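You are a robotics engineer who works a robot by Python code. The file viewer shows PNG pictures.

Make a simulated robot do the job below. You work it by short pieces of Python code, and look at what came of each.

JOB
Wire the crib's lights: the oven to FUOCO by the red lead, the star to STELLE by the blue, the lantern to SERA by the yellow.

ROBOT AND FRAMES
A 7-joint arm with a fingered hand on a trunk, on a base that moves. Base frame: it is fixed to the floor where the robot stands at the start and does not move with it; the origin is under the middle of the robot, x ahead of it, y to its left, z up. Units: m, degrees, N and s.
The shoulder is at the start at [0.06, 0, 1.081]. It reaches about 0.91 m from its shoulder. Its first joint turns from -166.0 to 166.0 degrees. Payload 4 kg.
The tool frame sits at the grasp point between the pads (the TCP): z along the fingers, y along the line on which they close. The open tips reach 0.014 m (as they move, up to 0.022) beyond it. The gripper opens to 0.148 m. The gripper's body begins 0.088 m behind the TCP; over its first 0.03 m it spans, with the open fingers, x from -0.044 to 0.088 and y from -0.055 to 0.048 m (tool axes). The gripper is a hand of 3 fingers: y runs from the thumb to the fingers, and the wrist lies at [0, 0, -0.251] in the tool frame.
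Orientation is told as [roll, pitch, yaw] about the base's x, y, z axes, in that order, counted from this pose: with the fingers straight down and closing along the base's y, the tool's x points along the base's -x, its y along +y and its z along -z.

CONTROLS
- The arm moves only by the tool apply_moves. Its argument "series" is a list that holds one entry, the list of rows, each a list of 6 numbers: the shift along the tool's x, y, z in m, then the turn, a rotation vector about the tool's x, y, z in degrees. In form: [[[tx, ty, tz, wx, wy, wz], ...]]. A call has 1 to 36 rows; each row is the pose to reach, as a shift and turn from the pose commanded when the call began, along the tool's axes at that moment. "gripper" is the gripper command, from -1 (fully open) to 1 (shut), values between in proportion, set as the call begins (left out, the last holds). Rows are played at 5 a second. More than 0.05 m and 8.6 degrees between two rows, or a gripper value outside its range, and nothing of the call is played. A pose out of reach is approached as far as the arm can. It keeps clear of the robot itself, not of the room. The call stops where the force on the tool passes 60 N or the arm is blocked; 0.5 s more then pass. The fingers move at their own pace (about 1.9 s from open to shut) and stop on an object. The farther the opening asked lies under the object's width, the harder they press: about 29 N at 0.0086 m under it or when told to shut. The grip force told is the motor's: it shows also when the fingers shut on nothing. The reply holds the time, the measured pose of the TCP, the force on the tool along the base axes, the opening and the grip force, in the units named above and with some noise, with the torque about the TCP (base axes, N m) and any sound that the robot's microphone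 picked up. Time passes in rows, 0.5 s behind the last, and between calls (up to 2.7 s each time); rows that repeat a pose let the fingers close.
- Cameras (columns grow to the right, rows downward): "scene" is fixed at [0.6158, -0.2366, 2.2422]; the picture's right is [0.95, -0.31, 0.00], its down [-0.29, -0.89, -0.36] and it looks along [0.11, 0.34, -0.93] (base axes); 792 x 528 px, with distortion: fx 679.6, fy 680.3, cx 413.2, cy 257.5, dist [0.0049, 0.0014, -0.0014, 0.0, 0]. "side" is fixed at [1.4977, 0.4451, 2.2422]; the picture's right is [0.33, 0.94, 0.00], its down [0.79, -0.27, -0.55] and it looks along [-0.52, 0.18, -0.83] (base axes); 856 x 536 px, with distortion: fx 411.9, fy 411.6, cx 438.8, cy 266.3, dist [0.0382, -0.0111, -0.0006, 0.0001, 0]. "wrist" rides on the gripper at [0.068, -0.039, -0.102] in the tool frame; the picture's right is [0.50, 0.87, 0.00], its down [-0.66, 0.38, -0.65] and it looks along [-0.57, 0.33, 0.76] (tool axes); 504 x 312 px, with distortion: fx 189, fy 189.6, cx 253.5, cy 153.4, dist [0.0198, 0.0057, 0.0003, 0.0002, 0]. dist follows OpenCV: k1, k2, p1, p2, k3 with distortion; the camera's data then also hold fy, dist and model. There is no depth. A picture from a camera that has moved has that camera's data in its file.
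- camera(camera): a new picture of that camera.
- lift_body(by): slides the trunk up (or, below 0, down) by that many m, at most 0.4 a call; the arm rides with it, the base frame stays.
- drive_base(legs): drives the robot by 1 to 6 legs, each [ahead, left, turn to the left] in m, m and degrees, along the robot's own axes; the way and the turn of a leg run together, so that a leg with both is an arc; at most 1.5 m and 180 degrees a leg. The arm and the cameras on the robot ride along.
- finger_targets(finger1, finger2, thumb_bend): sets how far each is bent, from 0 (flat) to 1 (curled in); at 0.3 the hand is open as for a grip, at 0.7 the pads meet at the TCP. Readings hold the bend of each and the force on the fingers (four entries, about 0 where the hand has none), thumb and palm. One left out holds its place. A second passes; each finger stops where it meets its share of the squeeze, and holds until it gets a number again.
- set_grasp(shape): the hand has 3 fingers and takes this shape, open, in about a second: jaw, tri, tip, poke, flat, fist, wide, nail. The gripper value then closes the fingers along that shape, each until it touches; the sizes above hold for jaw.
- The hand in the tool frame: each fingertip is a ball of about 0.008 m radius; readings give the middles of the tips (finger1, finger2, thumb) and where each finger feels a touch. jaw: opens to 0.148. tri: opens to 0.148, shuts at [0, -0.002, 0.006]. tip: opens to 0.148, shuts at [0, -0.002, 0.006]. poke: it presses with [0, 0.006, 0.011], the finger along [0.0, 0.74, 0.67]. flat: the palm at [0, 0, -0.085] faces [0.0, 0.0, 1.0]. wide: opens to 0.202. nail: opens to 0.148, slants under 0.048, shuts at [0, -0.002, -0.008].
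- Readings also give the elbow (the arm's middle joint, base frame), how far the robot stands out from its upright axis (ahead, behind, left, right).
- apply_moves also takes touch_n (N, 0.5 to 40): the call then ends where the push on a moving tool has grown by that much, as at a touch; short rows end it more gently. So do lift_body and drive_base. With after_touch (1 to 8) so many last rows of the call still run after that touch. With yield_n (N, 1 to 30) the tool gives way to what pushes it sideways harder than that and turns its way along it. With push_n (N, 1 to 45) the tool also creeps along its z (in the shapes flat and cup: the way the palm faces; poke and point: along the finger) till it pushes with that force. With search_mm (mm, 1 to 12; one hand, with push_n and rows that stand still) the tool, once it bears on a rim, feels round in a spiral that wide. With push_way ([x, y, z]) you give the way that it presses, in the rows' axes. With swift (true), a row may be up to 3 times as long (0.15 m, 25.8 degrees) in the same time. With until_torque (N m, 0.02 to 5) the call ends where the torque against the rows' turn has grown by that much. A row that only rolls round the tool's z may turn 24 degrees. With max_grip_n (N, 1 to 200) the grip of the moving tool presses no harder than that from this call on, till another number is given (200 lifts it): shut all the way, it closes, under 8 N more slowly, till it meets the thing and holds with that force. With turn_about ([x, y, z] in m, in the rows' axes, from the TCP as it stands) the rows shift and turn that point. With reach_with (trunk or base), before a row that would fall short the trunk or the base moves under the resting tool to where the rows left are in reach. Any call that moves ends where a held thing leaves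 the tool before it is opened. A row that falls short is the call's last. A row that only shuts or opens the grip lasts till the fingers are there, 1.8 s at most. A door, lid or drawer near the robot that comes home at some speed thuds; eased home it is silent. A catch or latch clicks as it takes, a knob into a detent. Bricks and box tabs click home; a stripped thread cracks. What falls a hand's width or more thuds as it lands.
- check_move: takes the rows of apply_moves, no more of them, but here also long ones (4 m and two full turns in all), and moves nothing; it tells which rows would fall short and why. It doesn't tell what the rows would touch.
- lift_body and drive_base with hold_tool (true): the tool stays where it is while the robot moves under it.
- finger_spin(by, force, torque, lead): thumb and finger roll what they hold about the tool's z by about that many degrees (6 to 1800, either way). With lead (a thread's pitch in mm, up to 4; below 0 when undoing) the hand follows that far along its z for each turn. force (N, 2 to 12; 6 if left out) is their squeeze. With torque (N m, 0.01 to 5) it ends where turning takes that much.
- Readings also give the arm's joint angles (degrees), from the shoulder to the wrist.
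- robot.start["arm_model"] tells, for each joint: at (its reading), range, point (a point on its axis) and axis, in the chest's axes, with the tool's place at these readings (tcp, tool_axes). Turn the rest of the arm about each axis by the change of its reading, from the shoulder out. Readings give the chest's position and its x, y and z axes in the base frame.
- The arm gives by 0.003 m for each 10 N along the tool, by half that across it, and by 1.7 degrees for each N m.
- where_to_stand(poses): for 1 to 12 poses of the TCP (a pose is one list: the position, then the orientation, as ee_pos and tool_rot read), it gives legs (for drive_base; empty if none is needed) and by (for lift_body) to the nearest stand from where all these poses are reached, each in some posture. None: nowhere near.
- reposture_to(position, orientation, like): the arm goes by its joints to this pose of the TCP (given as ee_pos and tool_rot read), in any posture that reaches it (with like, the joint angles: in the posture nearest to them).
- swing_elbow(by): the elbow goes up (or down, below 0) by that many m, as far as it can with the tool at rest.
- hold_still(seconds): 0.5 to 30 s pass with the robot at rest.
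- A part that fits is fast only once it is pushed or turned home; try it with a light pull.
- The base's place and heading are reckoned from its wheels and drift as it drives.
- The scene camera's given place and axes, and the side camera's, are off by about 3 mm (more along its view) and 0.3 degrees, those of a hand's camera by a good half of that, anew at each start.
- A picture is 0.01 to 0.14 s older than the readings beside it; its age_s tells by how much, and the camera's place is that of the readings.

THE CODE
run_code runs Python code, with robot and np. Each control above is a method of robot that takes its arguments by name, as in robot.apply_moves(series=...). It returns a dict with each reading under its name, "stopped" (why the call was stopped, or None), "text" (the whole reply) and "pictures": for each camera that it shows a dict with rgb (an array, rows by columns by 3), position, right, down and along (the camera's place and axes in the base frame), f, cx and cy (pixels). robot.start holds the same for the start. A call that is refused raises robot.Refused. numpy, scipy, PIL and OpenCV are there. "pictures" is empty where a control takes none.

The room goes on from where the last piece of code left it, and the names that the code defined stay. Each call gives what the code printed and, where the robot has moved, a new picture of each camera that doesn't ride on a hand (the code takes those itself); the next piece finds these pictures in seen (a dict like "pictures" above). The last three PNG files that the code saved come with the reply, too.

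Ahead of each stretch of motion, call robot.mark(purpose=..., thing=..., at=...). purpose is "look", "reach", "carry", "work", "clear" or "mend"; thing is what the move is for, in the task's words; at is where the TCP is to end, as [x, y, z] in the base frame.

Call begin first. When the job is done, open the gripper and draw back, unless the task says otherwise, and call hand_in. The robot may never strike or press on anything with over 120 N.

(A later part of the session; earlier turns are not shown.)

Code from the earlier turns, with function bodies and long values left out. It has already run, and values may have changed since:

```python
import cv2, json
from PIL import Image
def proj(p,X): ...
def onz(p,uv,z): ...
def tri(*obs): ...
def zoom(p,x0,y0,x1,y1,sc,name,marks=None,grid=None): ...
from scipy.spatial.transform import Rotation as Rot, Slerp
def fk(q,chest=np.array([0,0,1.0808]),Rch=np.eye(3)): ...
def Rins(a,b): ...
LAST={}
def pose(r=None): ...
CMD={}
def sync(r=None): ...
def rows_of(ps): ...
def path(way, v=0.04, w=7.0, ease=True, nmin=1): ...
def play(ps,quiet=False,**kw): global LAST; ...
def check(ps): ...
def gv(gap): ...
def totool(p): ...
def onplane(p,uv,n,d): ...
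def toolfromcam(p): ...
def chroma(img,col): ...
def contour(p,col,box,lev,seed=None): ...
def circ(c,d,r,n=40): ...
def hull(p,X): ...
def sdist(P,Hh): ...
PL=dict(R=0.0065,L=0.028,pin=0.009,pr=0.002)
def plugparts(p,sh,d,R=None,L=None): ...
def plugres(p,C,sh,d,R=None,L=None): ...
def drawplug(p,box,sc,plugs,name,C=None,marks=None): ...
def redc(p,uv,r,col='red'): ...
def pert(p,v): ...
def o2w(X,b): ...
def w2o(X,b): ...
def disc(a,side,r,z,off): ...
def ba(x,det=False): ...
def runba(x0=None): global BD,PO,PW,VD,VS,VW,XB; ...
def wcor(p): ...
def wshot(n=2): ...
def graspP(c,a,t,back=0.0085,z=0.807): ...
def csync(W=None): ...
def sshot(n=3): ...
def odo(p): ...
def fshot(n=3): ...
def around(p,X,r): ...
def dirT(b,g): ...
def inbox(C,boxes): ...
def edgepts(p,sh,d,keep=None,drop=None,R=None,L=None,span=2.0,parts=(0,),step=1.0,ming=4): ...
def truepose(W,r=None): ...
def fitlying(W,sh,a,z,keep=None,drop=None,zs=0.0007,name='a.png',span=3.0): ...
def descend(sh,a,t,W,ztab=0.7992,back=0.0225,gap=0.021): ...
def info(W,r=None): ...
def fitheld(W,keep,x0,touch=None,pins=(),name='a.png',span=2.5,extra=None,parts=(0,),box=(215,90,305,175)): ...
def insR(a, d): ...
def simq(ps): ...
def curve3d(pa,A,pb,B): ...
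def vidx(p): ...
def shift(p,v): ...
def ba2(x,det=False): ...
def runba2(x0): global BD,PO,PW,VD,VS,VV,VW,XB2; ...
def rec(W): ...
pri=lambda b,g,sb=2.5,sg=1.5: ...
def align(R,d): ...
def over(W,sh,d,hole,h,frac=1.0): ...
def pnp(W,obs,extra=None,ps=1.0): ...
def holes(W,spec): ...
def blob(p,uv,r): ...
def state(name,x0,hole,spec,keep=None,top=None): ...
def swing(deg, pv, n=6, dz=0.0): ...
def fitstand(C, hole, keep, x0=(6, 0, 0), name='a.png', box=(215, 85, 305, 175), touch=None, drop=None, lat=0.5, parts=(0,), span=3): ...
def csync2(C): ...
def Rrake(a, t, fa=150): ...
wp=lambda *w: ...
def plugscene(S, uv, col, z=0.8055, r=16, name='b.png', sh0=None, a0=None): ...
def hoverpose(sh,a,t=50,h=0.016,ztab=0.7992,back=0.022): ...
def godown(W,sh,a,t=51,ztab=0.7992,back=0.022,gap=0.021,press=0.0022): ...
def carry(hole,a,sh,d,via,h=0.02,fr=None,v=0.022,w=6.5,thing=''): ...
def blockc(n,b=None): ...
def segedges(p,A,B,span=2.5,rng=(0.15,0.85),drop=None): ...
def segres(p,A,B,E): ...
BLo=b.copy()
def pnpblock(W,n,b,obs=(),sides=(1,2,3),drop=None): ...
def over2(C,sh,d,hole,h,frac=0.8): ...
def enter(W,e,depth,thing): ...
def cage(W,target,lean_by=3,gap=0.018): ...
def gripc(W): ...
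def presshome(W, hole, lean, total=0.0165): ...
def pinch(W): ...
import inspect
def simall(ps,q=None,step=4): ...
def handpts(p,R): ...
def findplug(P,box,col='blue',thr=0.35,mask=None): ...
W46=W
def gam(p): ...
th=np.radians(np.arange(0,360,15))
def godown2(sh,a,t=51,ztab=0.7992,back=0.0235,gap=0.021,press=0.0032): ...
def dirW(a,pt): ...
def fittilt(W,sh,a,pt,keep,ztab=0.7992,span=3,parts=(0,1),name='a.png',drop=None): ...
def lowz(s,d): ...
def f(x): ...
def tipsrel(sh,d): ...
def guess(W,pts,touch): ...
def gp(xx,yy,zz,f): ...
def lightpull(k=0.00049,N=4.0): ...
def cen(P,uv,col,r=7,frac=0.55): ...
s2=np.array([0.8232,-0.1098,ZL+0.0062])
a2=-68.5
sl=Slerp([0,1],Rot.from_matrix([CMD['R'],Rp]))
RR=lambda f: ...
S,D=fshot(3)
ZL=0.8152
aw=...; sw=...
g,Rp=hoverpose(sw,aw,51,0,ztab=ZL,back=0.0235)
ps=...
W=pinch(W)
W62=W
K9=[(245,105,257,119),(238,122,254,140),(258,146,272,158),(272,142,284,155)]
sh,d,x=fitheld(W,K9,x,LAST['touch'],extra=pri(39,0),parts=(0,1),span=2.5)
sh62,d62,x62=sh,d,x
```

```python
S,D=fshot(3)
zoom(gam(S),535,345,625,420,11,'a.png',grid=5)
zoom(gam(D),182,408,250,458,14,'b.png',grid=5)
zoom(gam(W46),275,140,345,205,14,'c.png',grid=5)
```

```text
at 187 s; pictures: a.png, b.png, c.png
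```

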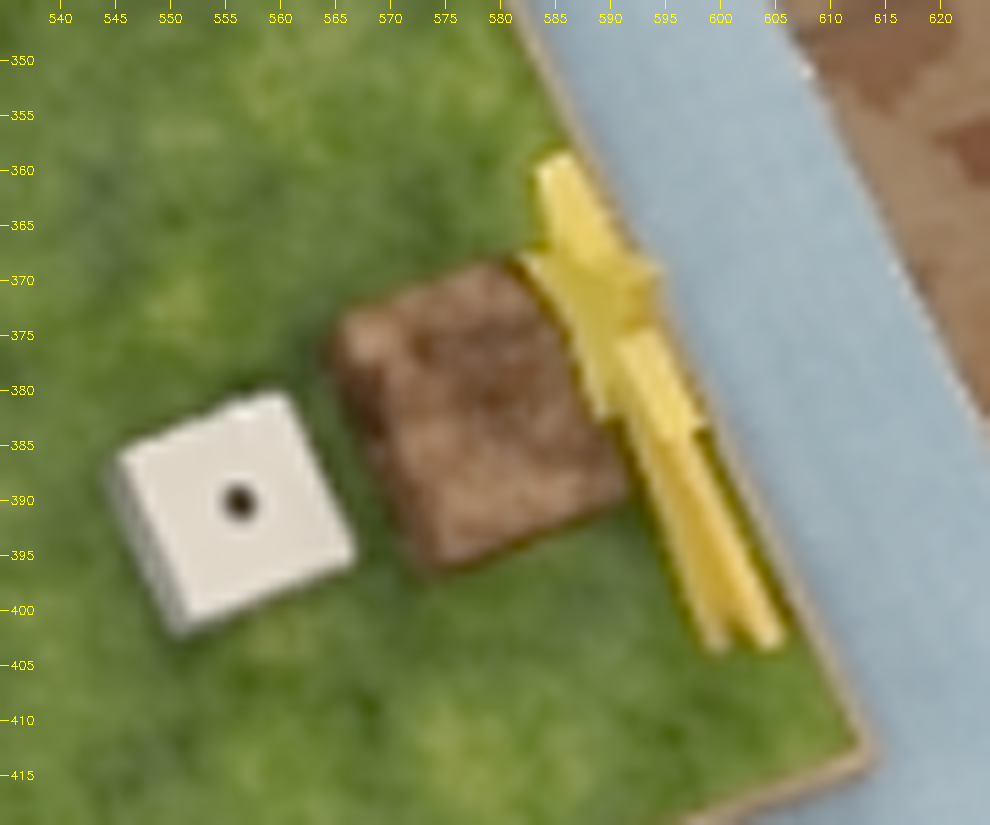

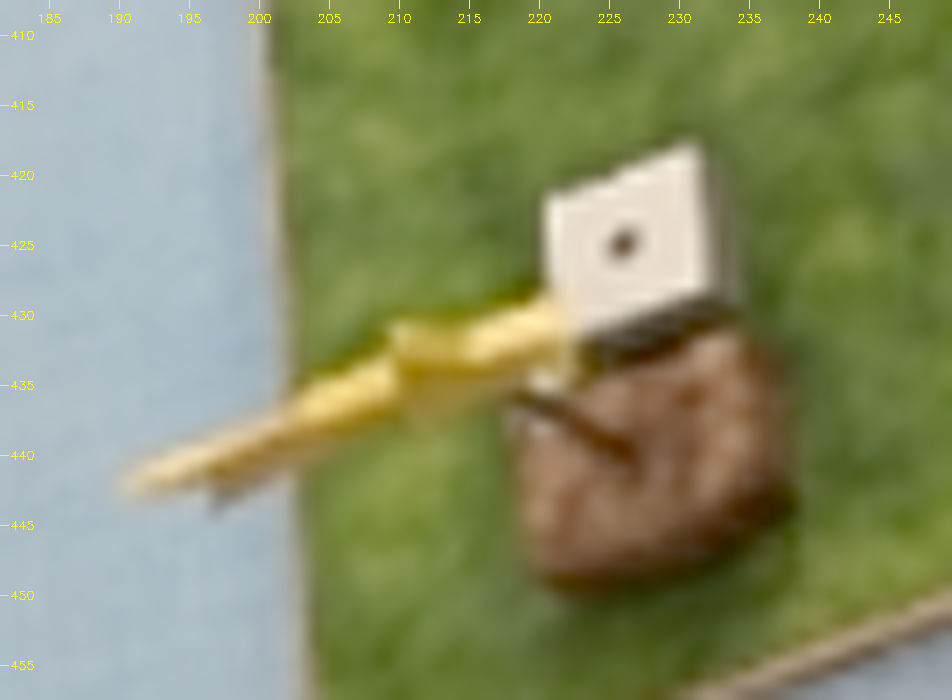

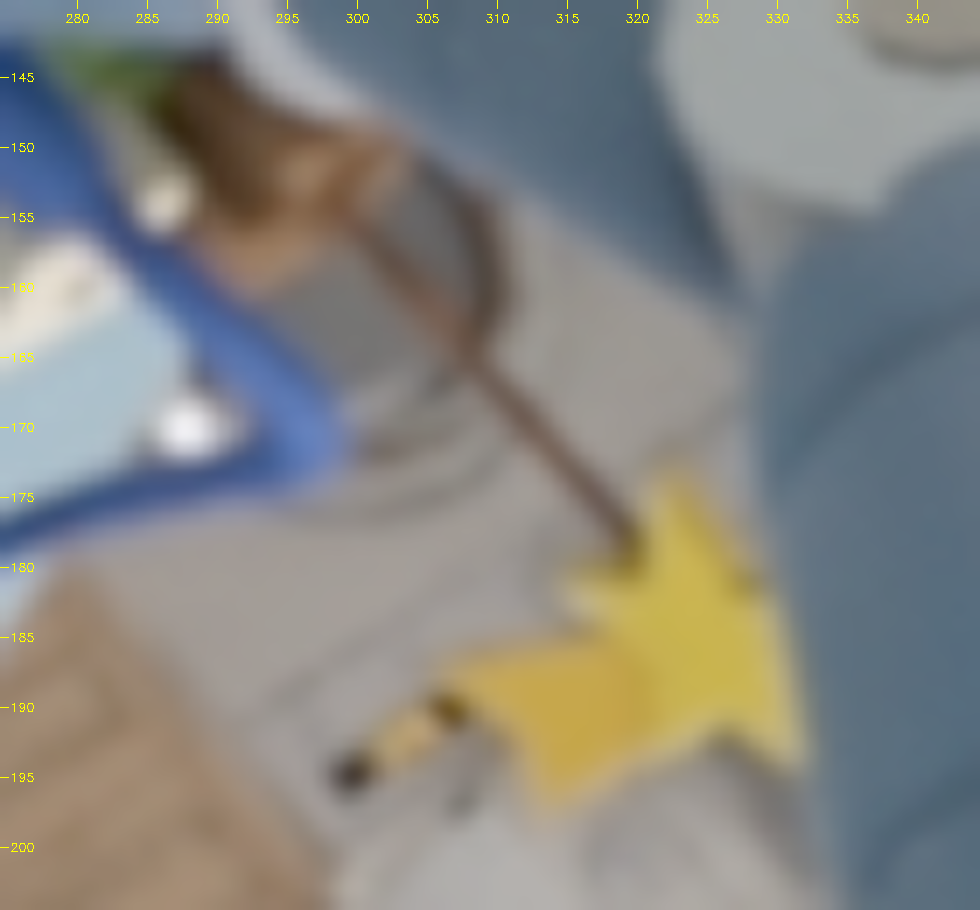

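```python
pts={'tail top':((604.7,403),(190.7,442)),'tail low':((599.7,403),(197,443.5)),'star +y':((585,359.5),(221.5,430.5)),'star top':((593,369.5),(210.3,432.3)),'star -y':((597,384),(203,437))}
ST={}
for k,(a_,b_) in pts.items(): X,e_=tri((S,a_),(D,b_)); ST[k]=X; print(k,X.round(3),np.round(e_,4))
print('post base',tri((D,(226,439.5)),(W46,(298,154.5))),'post top',tri((D,(213,433.8)),(W46,(319.5,179))))
print('rock near corner',tri((S,(567,374)),(W46,(297,151))), onz(S,(573,394),0.85),onz(S,(567,374),0.85))
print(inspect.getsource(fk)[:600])
```

```text
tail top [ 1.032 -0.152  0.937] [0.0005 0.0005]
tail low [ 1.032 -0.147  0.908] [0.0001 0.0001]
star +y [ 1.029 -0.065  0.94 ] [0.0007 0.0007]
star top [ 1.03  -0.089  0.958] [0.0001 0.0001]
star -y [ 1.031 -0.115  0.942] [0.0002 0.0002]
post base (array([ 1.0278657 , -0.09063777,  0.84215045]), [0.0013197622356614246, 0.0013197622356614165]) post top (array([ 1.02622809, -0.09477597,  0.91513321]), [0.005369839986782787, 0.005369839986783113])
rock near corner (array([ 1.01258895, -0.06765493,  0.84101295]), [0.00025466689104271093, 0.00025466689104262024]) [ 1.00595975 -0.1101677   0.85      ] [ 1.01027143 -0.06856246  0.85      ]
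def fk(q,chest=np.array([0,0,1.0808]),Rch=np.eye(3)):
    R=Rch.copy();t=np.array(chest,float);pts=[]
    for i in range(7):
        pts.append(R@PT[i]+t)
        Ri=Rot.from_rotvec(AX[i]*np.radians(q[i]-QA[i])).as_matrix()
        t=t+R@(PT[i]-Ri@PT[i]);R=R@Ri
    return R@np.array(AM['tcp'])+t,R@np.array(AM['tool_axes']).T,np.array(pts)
at 187 s; pictures: none, as the robot has not moved
```

```python
csync(W62)
ps=carry('star',188,sh62,d62,[CMD['p']+[0,0,0.018],(0.85,-0.075,0.905),(0.905,-0.078,0.92),(0.958,-0.09,0.902)],h=0.010,fr=[0,0.3,0.65,0.97],v=0.02,w=7.5,thing='blue plug to the star')
print(len(ps)); check(ps); simall(ps)
for i in range(3,len(ps),5): handpts(*ps[i])
```

```text
22
every row is in reach
fingertips at the last pose, as now bent (base frame): [[0.974, -0.081, 0.878], [0.977, -0.105, 0.878], [0.96, -0.095, 0.863]]
3 [ 0.827 -0.083  0.881] [-20.  47. -33. 104. -42.  24. -59.] 0.0
7 [ 0.857 -0.075  0.908] [ -4.  40. -19.  94. -23.  31. -63.] 0.0
11 [ 0.891 -0.077  0.919] [ 10.  40.  -8.  87.  -5.  33. -63.] 0.0
15 [ 0.926 -0.082  0.917] [ 23.  43.   2.  83.  12.  29. -61.] 0.0
19 [ 0.963 -0.091  0.897] [ 34.  50.  15.  80.  26.  20. -60.] 0.0
21 [ 0.972 -0.093  0.879] [ 35.  54.  17.  78.  28.  19. -61.] 0.0
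{'cam': [0.738, -0.057, 0.97], 'k1': [0.764, -0.036, 0.882], 'k2': [0.871, -0.02, 0.901], 'kt': [0.817, -0.104, 0.957], 'palm': [0.808, -0.027, 0.946], 'wrist': [0.773, 0.077, 1.067]}
{'cam': [0.765, -0.048, 0.988], 'k1': [0.821, -0.01, 0.923], 'k2': [0.917, -0.045, 0.963], 'kt': [0.827, -0.114, 0.969], 'palm': [0.844, -0.042, 0.991], 'wrist': [0.807, 0.021, 1.136]}
{'cam': [0.803, -0.042, 0.984], 'k1': [0.885, -0.009, 0.95], 'k2': [0.95, -0.09, 0.987], 'kt': [0.846, -0.116, 0.948], 'palm': [0.877, -0.068, 1.001], 'wrist': [0.817, -0.048, 1.151]}
{'cam': [0.849, -0.038, 0.96], 'k1': [0.943, -0.031, 0.957], 'k2': [0.967, -0.138, 0.966], 'kt': [0.876, -0.106, 0.904], 'palm': [0.903, -0.094, 0.976], 'wrist': [0.809, -0.105, 1.109]}
at 187 s; pictures: scene, side
```

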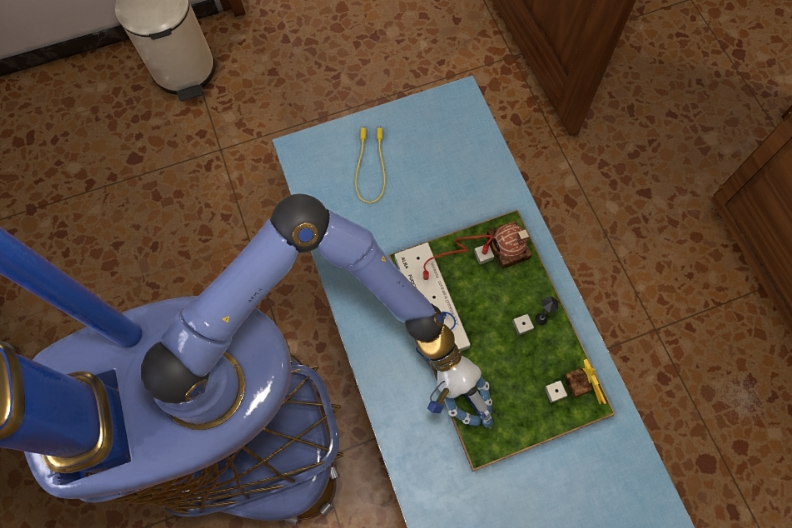

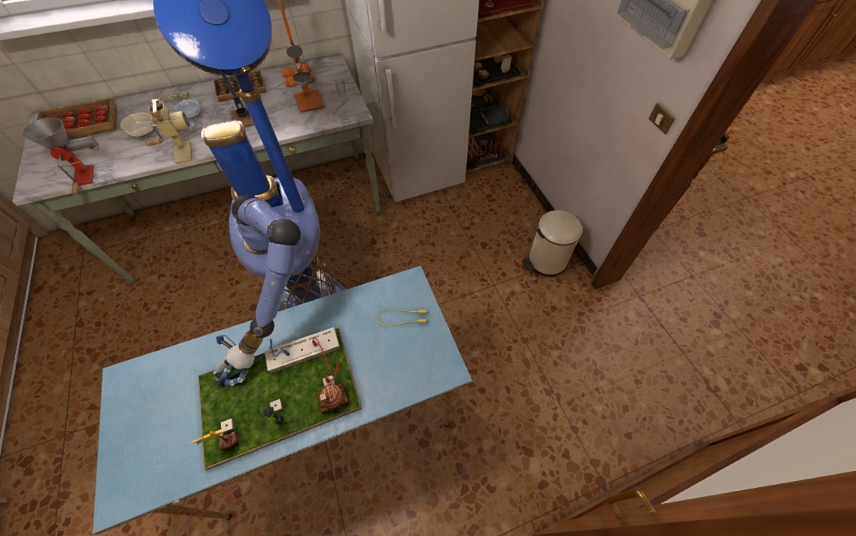

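```python
for ln in (12,8,4):
    Ru=Rins(188,ln); pu=PO['star']+[0,0,0.022]-Ru@np.array([0,0,0.006])
    print(ln); check(ps[3::3]+[ps[-1],(pu,Ru),(pu-[0,0,0.016],Ru)]); print(simall(ps+[(pu,Ru)],step=0))
```

```text
12
every row is in reach
fingertips at the last pose, as now bent (base frame): [[0.979, -0.08, 0.846], [0.983, -0.104, 0.846], [0.96, -0.095, 0.84]]
(array([ 18.58693173,  72.41825812,  -3.45435661,  30.89979881,
         9.59090225,  66.26639198, -30.39088968]), np.float64(0.0003119104885912532))
8
would fall short: row 10 (row 10: the arm is stretched; short by 0.012 m and 1.0 degrees; no clear posture reaches the last pose from here; it does with the base 0.1 m ahead and 0.0 to the left; it does with the tool turned by [2.0, -15.0, 0.0] degrees about the base axes; with reach_with the robot looks for a place from which the rows are in reach)
fingertips at the last pose, as now bent (base frame): [[0.98, -0.08, 0.846], [0.983, -0.104, 0.846], [0.96, -0.095, 0.841]]
(array([ 18.85667608,  81.14370698,   0.59900672,  12.66229393,
         3.07055818,  78.3622976 , -27.20065307]), np.float64(0.5709156921544216))
4
would fall short: row 9, 10 (row 9: the arm is stretched; short by 0.002 m and 6.0 degrees; no clear posture reaches the last pose from here; it does with the base 0.1 m ahead and 0.0 to the left; it does with the tool turned by [4.0, -30.0, 0.0] degrees about the base axes; with reach_with the robot looks for a place from which the rows are in reach)
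fingertips at the last pose, as now bent (base frame): [[0.98, -0.08, 0.846], [0.983, -0.104, 0.846], [0.96, -0.095, 0.842]]
(array([ 1.81220007e+01,  8.10593823e+01, -7.64102233e-04,  1.26531034e+01,
        1.78724103e+00,  8.04937726e+01, -2.62981853e+01]), np.float64(1.8001013460138824))
at 187 s; pictures: scene, side
```

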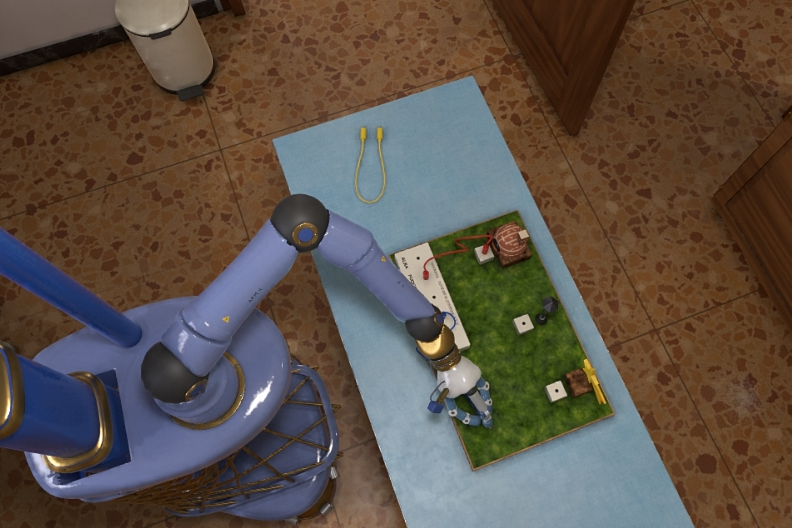

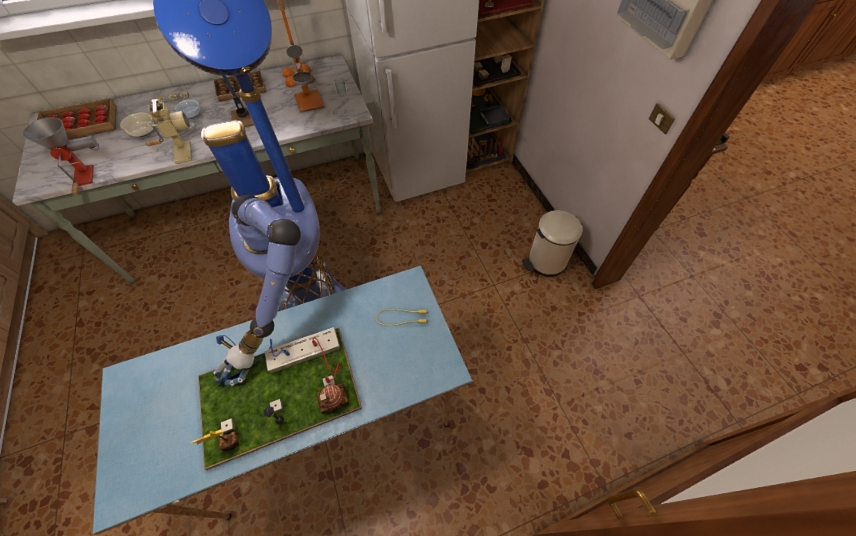

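```python
csync(W62)
ps=carry('star',188,sh62,d62,[CMD['p']+[0,0,0.018],(0.85,-0.075,0.905),(0.905,-0.078,0.92),(0.958,-0.09,0.902)],h=0.010,fr=[0,0.3,0.65,0.97],v=0.02,w=7.5,thing='blue plug to the star')
r=play(ps)
W=wshot(3); W63=W; info(W)
sh,d,x=fitheld(W,K9,x62,LAST['touch'],extra=pri(39,0,5,3),parts=(0,1),span=2.5); tipsrel(sh,d)
zoom(gam(W),170,40,340,200,6,'b.png',marks=[proj(W,PO['star'])[0]]+list(proj(W,np.array(blockc('star',BLo)))),grid=10)
print((W['tp']+W['tR']@(sh+d*.009)-PO['star']).round(4),(W['tR']@d).round(3))
S,D=fshot(1); zoom(S,400,260,620,440,4,'c.png',grid=20)
```

```text
stopped: None | clock: 191.7 | ee_pos: [0.9697, -0.0931, 0.8775] | tool_rot: [39.0, -0.2, -82.0] | wrist_force: [0.5, -0.1, -0.2] | moment: [0.01, -0.01, 0.01] | finger_gap: 0.0101 | finger_force: 6.5 | bend: [0.69, 0.68, 0.64] | finger forces: [5.9, 5.9, 0.0, 0.1, 0.1, 0.0] | fingertips: [[0.0118, 0.004, 0.0043], [-0.0126, 0.005, 0.0036], [0.0003, -0.0176, 0.0061]] | joint angles: [36.1, 53.8, 17.7, 78.5, 26.5, 18.7, -60.4]
  + touch [[0.006, 0.0058, 0.0053], [-0.0062, 0.0062, 0.0054], None]
  + joints allow a turn about the tool's z of [260.0, -180.0]
cam tool [ 0.9691 -0.095   0.8763] [ 3.896e+01 -7.000e-02 -8.200e+01] tips [[0.9732, -0.0825, 0.8755], [0.977, -0.1066, 0.8767], [0.9593, -0.0961, 0.8605]]
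touch world [[0.976, -0.088, 0.8758], [0.9781, -0.1, 0.876], None]
held [ 1.3 -9.5 22.3 44.7  1.4] sd [0.6 0.7 0.9 2.9 1.7] cost 10.7 n 56 touch from shoulder [22.7, 23.2] pin tip [  1.5 -15.9  28.7]
along 22.0 n -3.0 | along 23.8 n -2.8 | along 5.8 n -17.1 | 
[-0.0053 -0.0015  0.007 ] [-0.102  0.009 -0.995]
at 192 s; pictures: scene, side, a.png, b.png, c.png
```

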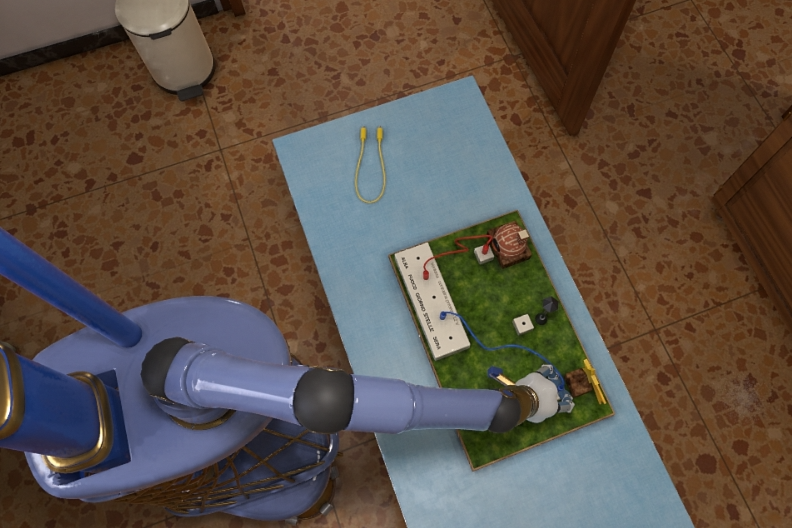

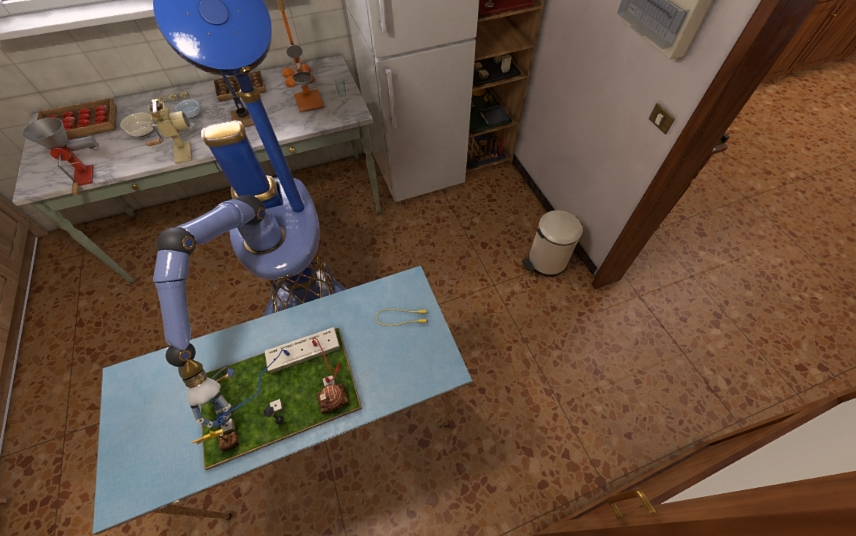

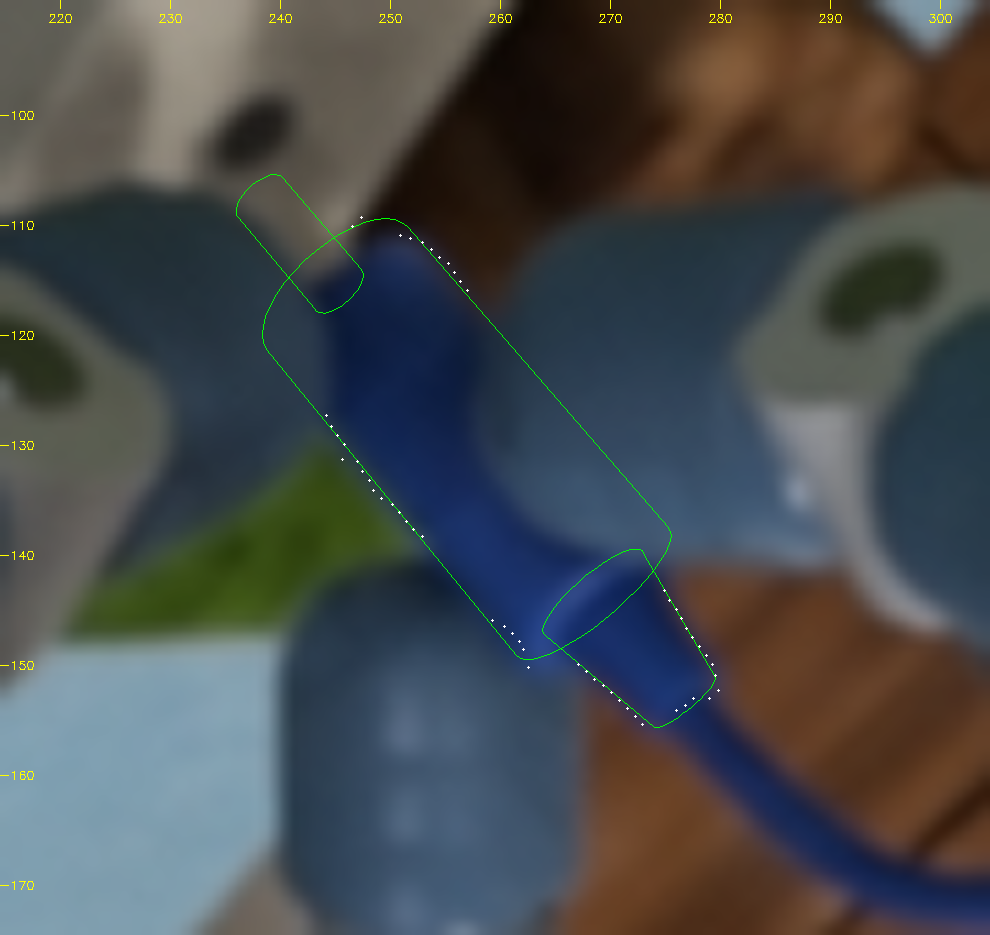

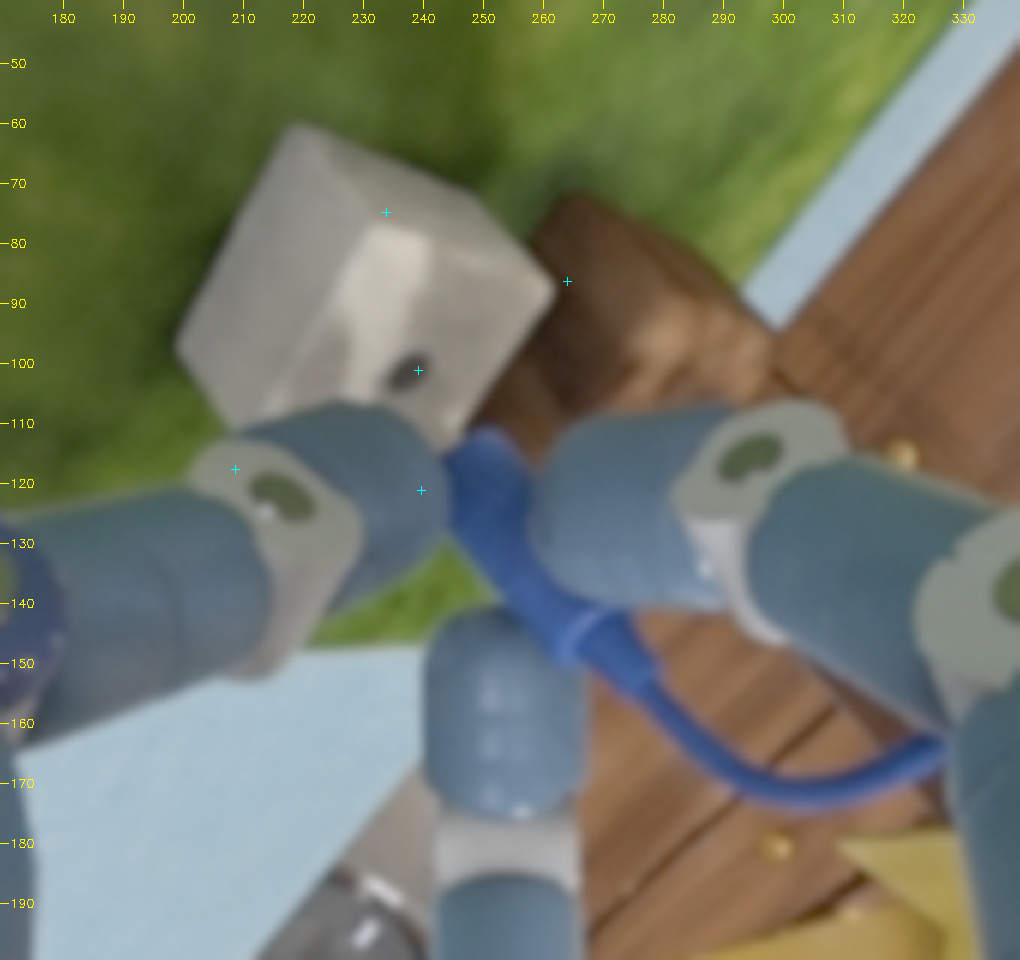

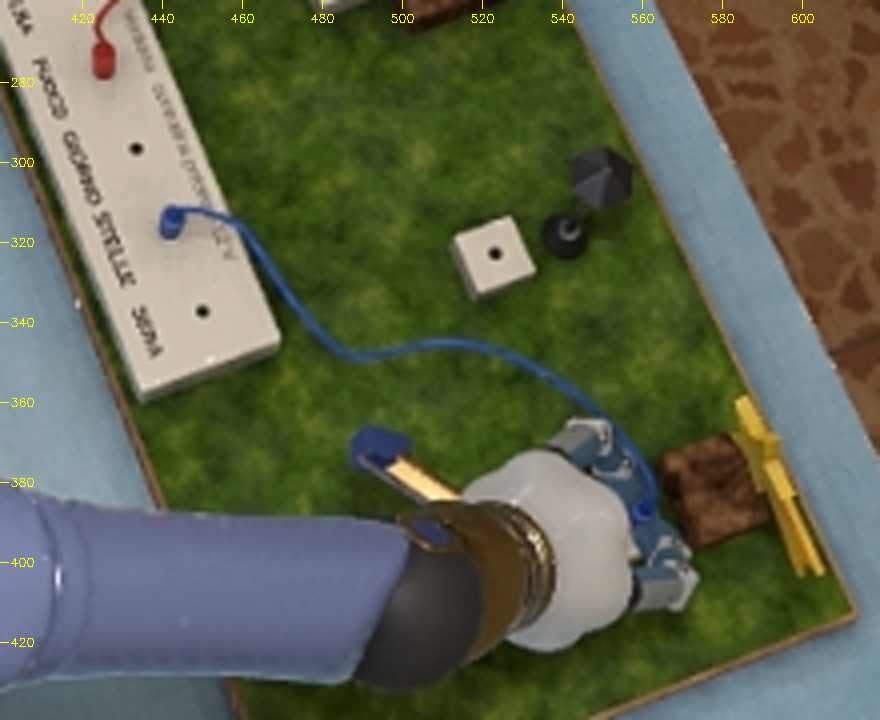

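```python
def chro(W,col='blue',k=400):
    q=dict(W); c=np.clip(chroma(W['rgb'],col)*k,0,255); q['rgb']=np.dstack([c]*3).astype(np.uint8); return q
K10=[(249,108,257,118),(243,128,254,140),(262,148,272,158),(274,142,281,151)]
for WW,nm in ((W,'a.png'),(chro(W,'blue',150),'c.png')):
    sh,d,x=fitheld(WW,K10,[0.7,-8.1,22,42,0.3],LAST['touch'],extra=pri(41,0,4,2),parts=(0,1),span=1.5,name=nm); tipsrel(sh,d)
    if nm=='a.png': sh63,d63,x63=sh,d,x
ob=holes(W,[('star',6,0.25,(-1.5,0.5))]); print(ob)
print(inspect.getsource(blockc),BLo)
C,E=pnpblock(W,'star',BLo,ob,drop=[(195,103,300,140)]); C63=C
zoom(gam(W),190,50,280,125,11,'b.png',marks=list(E)+list(proj(C,np.array(blockc('star',BLo)))),grid=10)
for s_,d_ in ((sh63,d63),(sh,d),(sh62,d62)): print((C['tp']+C['tR']@(s_+d_*.009)-PO['star']).round(4),(C['tR']@d_).round(3))
```

```text
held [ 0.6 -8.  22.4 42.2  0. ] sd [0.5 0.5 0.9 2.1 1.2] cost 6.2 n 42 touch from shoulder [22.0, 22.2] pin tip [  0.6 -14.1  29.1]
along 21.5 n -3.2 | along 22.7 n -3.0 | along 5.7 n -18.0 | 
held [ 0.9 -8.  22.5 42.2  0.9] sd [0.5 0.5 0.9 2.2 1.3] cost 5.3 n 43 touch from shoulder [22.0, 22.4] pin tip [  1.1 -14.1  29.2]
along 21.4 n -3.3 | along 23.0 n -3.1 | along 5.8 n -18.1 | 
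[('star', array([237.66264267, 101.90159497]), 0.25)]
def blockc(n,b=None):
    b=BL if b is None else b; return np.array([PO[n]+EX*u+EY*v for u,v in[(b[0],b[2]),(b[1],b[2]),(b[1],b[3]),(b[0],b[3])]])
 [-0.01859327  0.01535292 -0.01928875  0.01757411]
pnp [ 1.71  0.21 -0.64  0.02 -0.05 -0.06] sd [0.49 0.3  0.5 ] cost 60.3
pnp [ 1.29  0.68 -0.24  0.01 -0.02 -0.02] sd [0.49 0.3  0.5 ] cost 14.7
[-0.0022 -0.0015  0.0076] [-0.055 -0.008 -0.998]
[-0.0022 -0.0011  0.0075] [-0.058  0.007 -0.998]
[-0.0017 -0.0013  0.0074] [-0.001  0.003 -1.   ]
at 192 s; pictures: a.png, c.png, b.png
```

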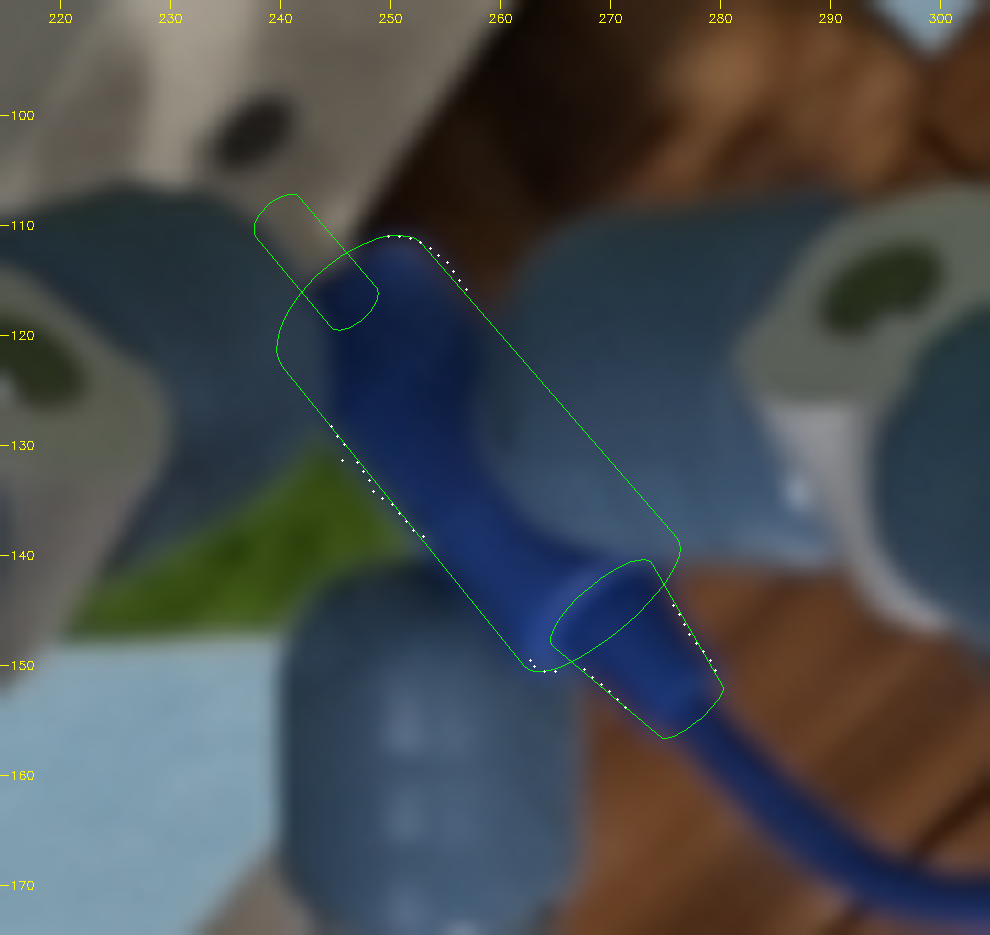

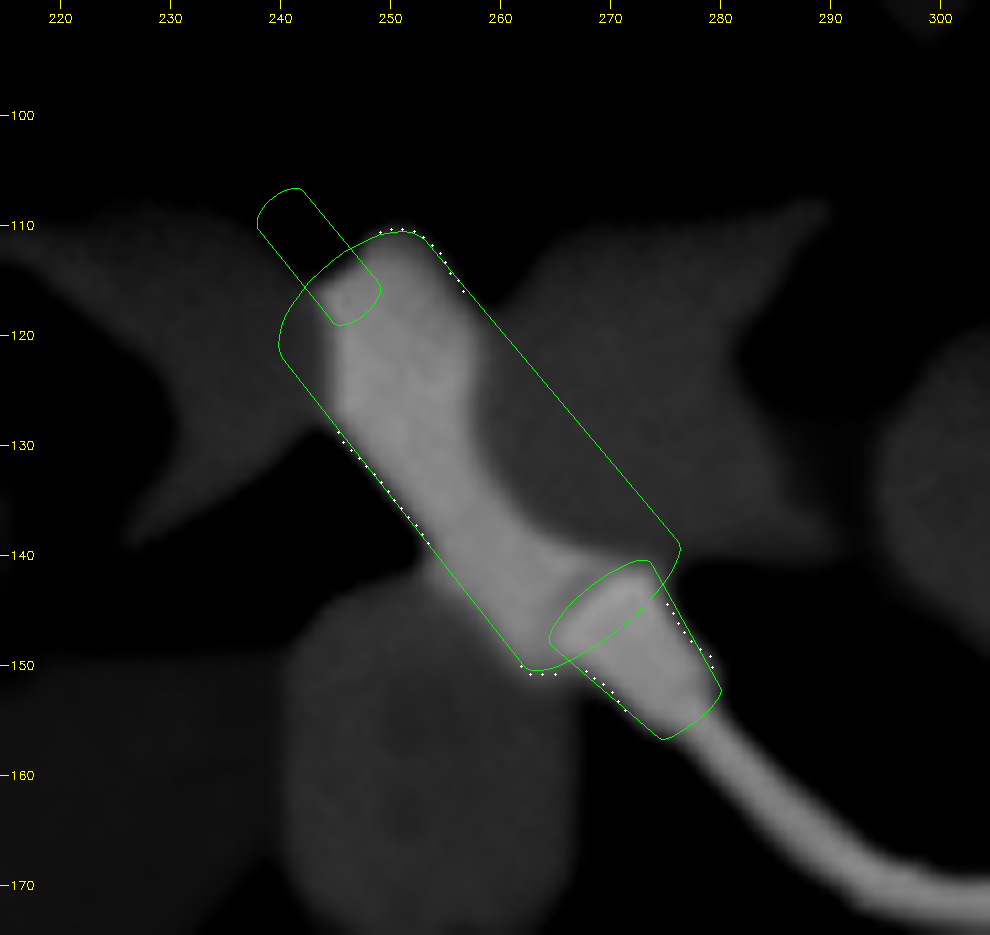

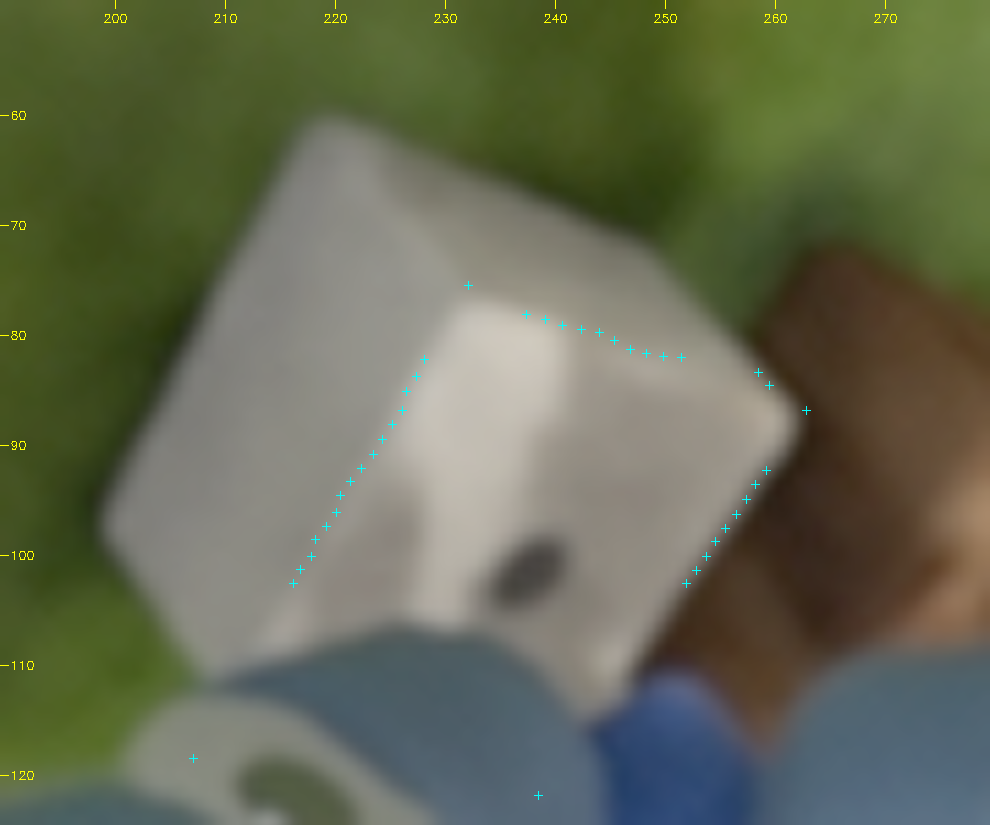

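```python
def enter2(C,sh,d,hole,depth,thing,over=1.0):
    csync2(C); R=align(C['tR'],d); ax=R[:,0]
    R=max([Rot.from_rotvec(ax*np.radians(s*over)).as_matrix()@R for s in (1,-1)],key=lambda M:M[2,2])
    tipT=sh+d*PL['pin']; h0=(C['tp']+C['tR']@tipT-PO[hole])[2]; p=PO[hole]-R@tipT
    robot.mark(purpose='work',thing=thing,at=[float(v) for v in p-[0,0,0.003]])
    zs=[h0-0.0012,max(h0-0.003,0.0035)]; zs+=list(np.linspace(zs[-1],-depth,int(np.ceil((zs[-1]+depth)/0.0015))+1))[1:]+[-depth]*2
    return play([(p+[0,0,z],R) for z in zs],touch_n=9)
shm=(sh63+sh)/2; dm=(d63+d)/2; dm/=np.linalg.norm(dm)
r=enter2(C63,shm,dm,'star',0.0058,'blue plug into the star\'s socket')
W=wshot(3); W64=W; info(W)
C,E=pnpblock(W,'star',BLo,[],drop=[(195,105,300,140)]); C64=C
sh,d,x=fitheld(chro(W,'blue',150),[(246,108,260,120),(243,128,254,140),(262,148,275,158),(274,142,285,153)],x63,LAST['touch'],extra=pri(42,0,5,3),parts=(0,1),span=3,name='c.png'); tipsrel(sh,d)
print((C['tp']+C['tR']@(sh+d*.009)-PO['star']).round(4),(C['tR']@d).round(3))
zoom(gam(W),190,60,300,170,9,'b.png',marks=list(E)+[proj(C,PO['star'])[0]],grid=10)
```

```text
stopped: None | clock: 194.0 | ee_pos: [0.9711, -0.093, 0.8664] | tool_rot: [43.3, -0.2, -82.1] | wrist_force: [-0.2, 0.1, 3.7] | moment: [-0.01, -0.02, 0.03] | finger_gap: 0.0108 | finger_force: 6.5 | bend: [0.69, 0.68, 0.64] | finger forces: [6.9, 6.6, 0.0, 0.0, 0.1, 0.0] | fingertips: [[0.0113, 0.0054, 0.0036], [-0.0108, 0.0055, 0.004], [0.0003, -0.0176, 0.0061]] | joint angles: [42.7, 56.5, 26.7, 82.1, 27.4, 11.1, -67.5]
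  + mean force [-0.58, 0.13, 3.43]
  + touch [[0.0065, 0.006, 0.0051], [-0.0052, 0.006, 0.0042], None]
  + joints allow a turn about the tool's z of [270.0, -180.0]
cam tool [ 0.97   -0.0918  0.865 ] [ 43.33  -0.34 -82.06] tips [[0.9747, -0.0797, 0.866], [0.9781, -0.1015, 0.8659], [0.9614, -0.0928, 0.8485]]
touch world [[0.9769, -0.0842, 0.8653], [0.9779, -0.0959, 0.8661], None]
pnp [ 0.8  -0.4  -0.45 -0.    0.04  0.  ] sd [0.61 0.31 0.5 ] cost 37.9
pnp [ 0.89 -0.44 -0.49 -0.01  0.06  0.04] sd [0.58 0.3  0.48] cost 25.8
held [-0.3 -5.  23.5 35.5 -2.9] sd [0.5 0.5 0.7 2.1 1.3] cost 9.6 n 49 touch from shoulder [21.7, 21.8] pin tip [ -0.8 -10.2  30.8]
along 22.8 n -3.1 | along 21.4 n -2.8 | along 6.9 n -20.4 | 
[ 0.0047  0.0001 -0.0021] [ 0.142 -0.037 -0.989]
at 194 s; pictures: scene, side, c.png, b.png
```

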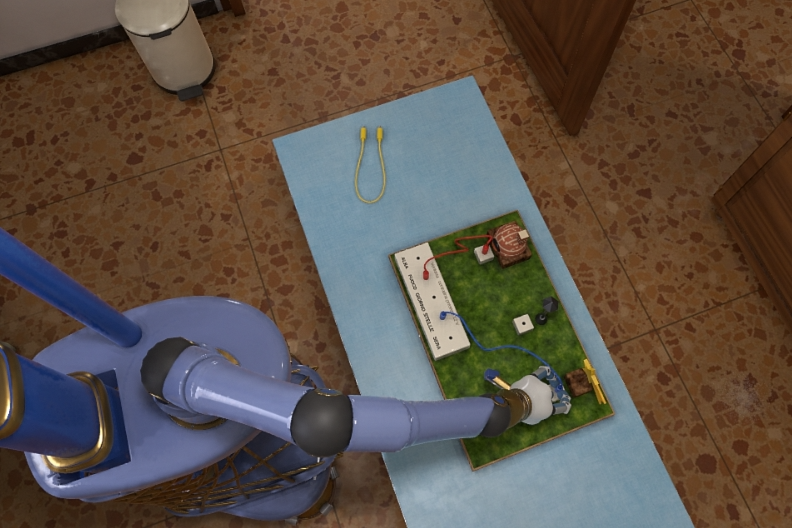

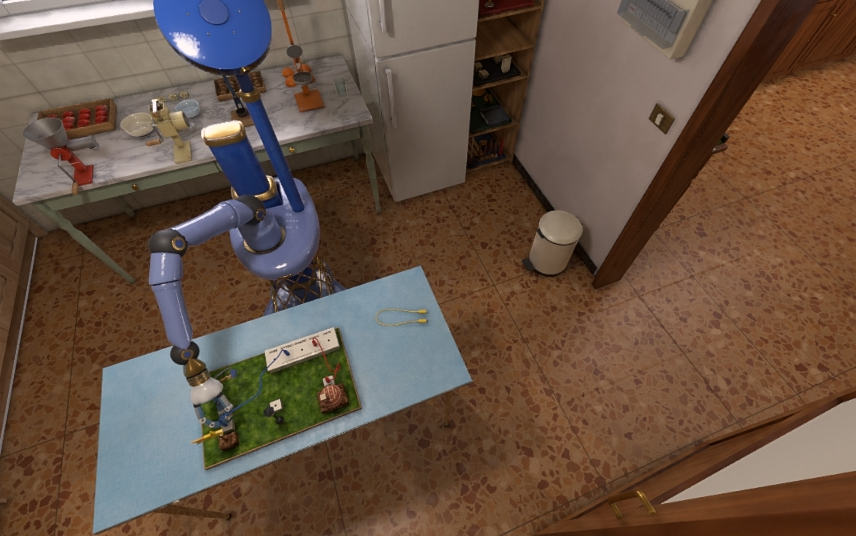

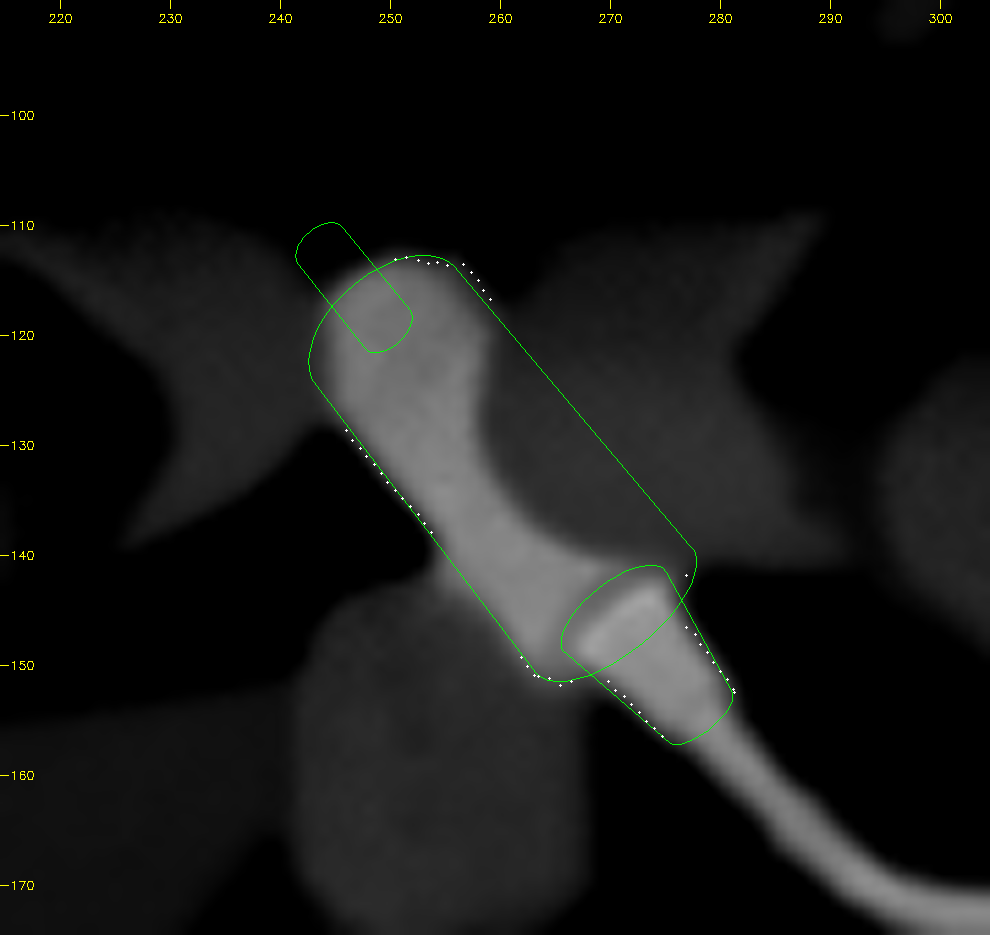

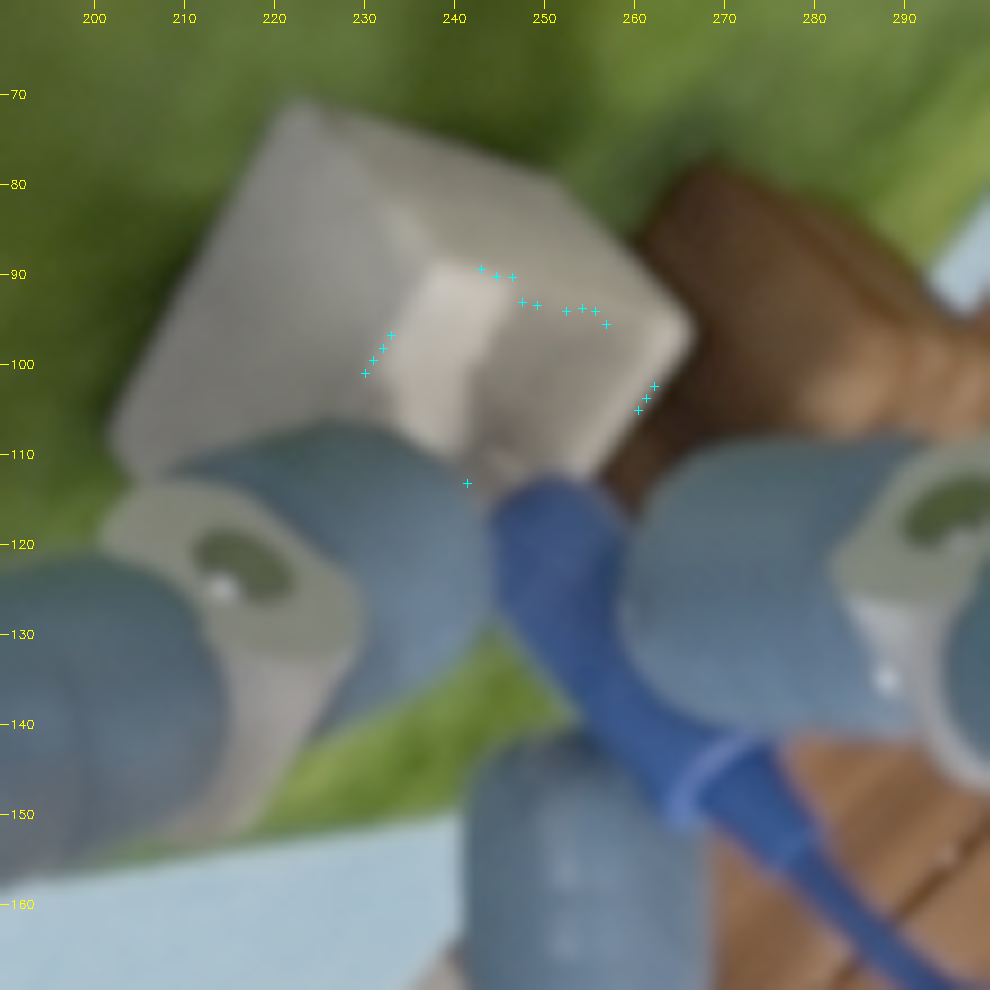

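```python
sh,d,x=fitheld(W,[(246,108,260,118),(243,128,254,140),(262,148,275,158),(275,142,285,153)],x63,LAST['touch'],extra=pri(42,0,3,2),parts=(0,1),span=2.5,name='c.png'); tipsrel(sh,d)
print((C['tp']+C['tR']@(sh+d*.009)-PO['star']).round(4),(C['tR']@d).round(3))
ring=PO['star']+0.003*np.c_[np.cos(th),np.sin(th),0*th]
im=zoom(gam(W),228,98,264,128,26,None,grid=2); cv2.polylines(im,[(((proj(C,ring)-[228,98])+.5)*26).astype(np.int32)],True,(255,0,0),1)
for h in plugparts(totool(W),sh,d): cv2.polylines(im,[(((h-[228,98])+.5)*26).astype(np.int32)],True,(0,255,0),1)
Image.fromarray(im).save('b.png')
```

```text
held [ 0.7 -6.4 22.3 40.4 -0.3] sd [0.4 0.4 0.7 1.8 1.1] cost 8.2 n 48 touch from shoulder [21.1, 21.7] pin tip [  0.7 -12.2  29.1]
along 21.9 n -3.1 | along 21.5 n -2.8 | along 5.0 n -19.0 | 
[ 0.0019  0.0011 -0.0023] [ 0.051 -0.004 -0.999]
at 194 s; pictures: c.png, b.png
```

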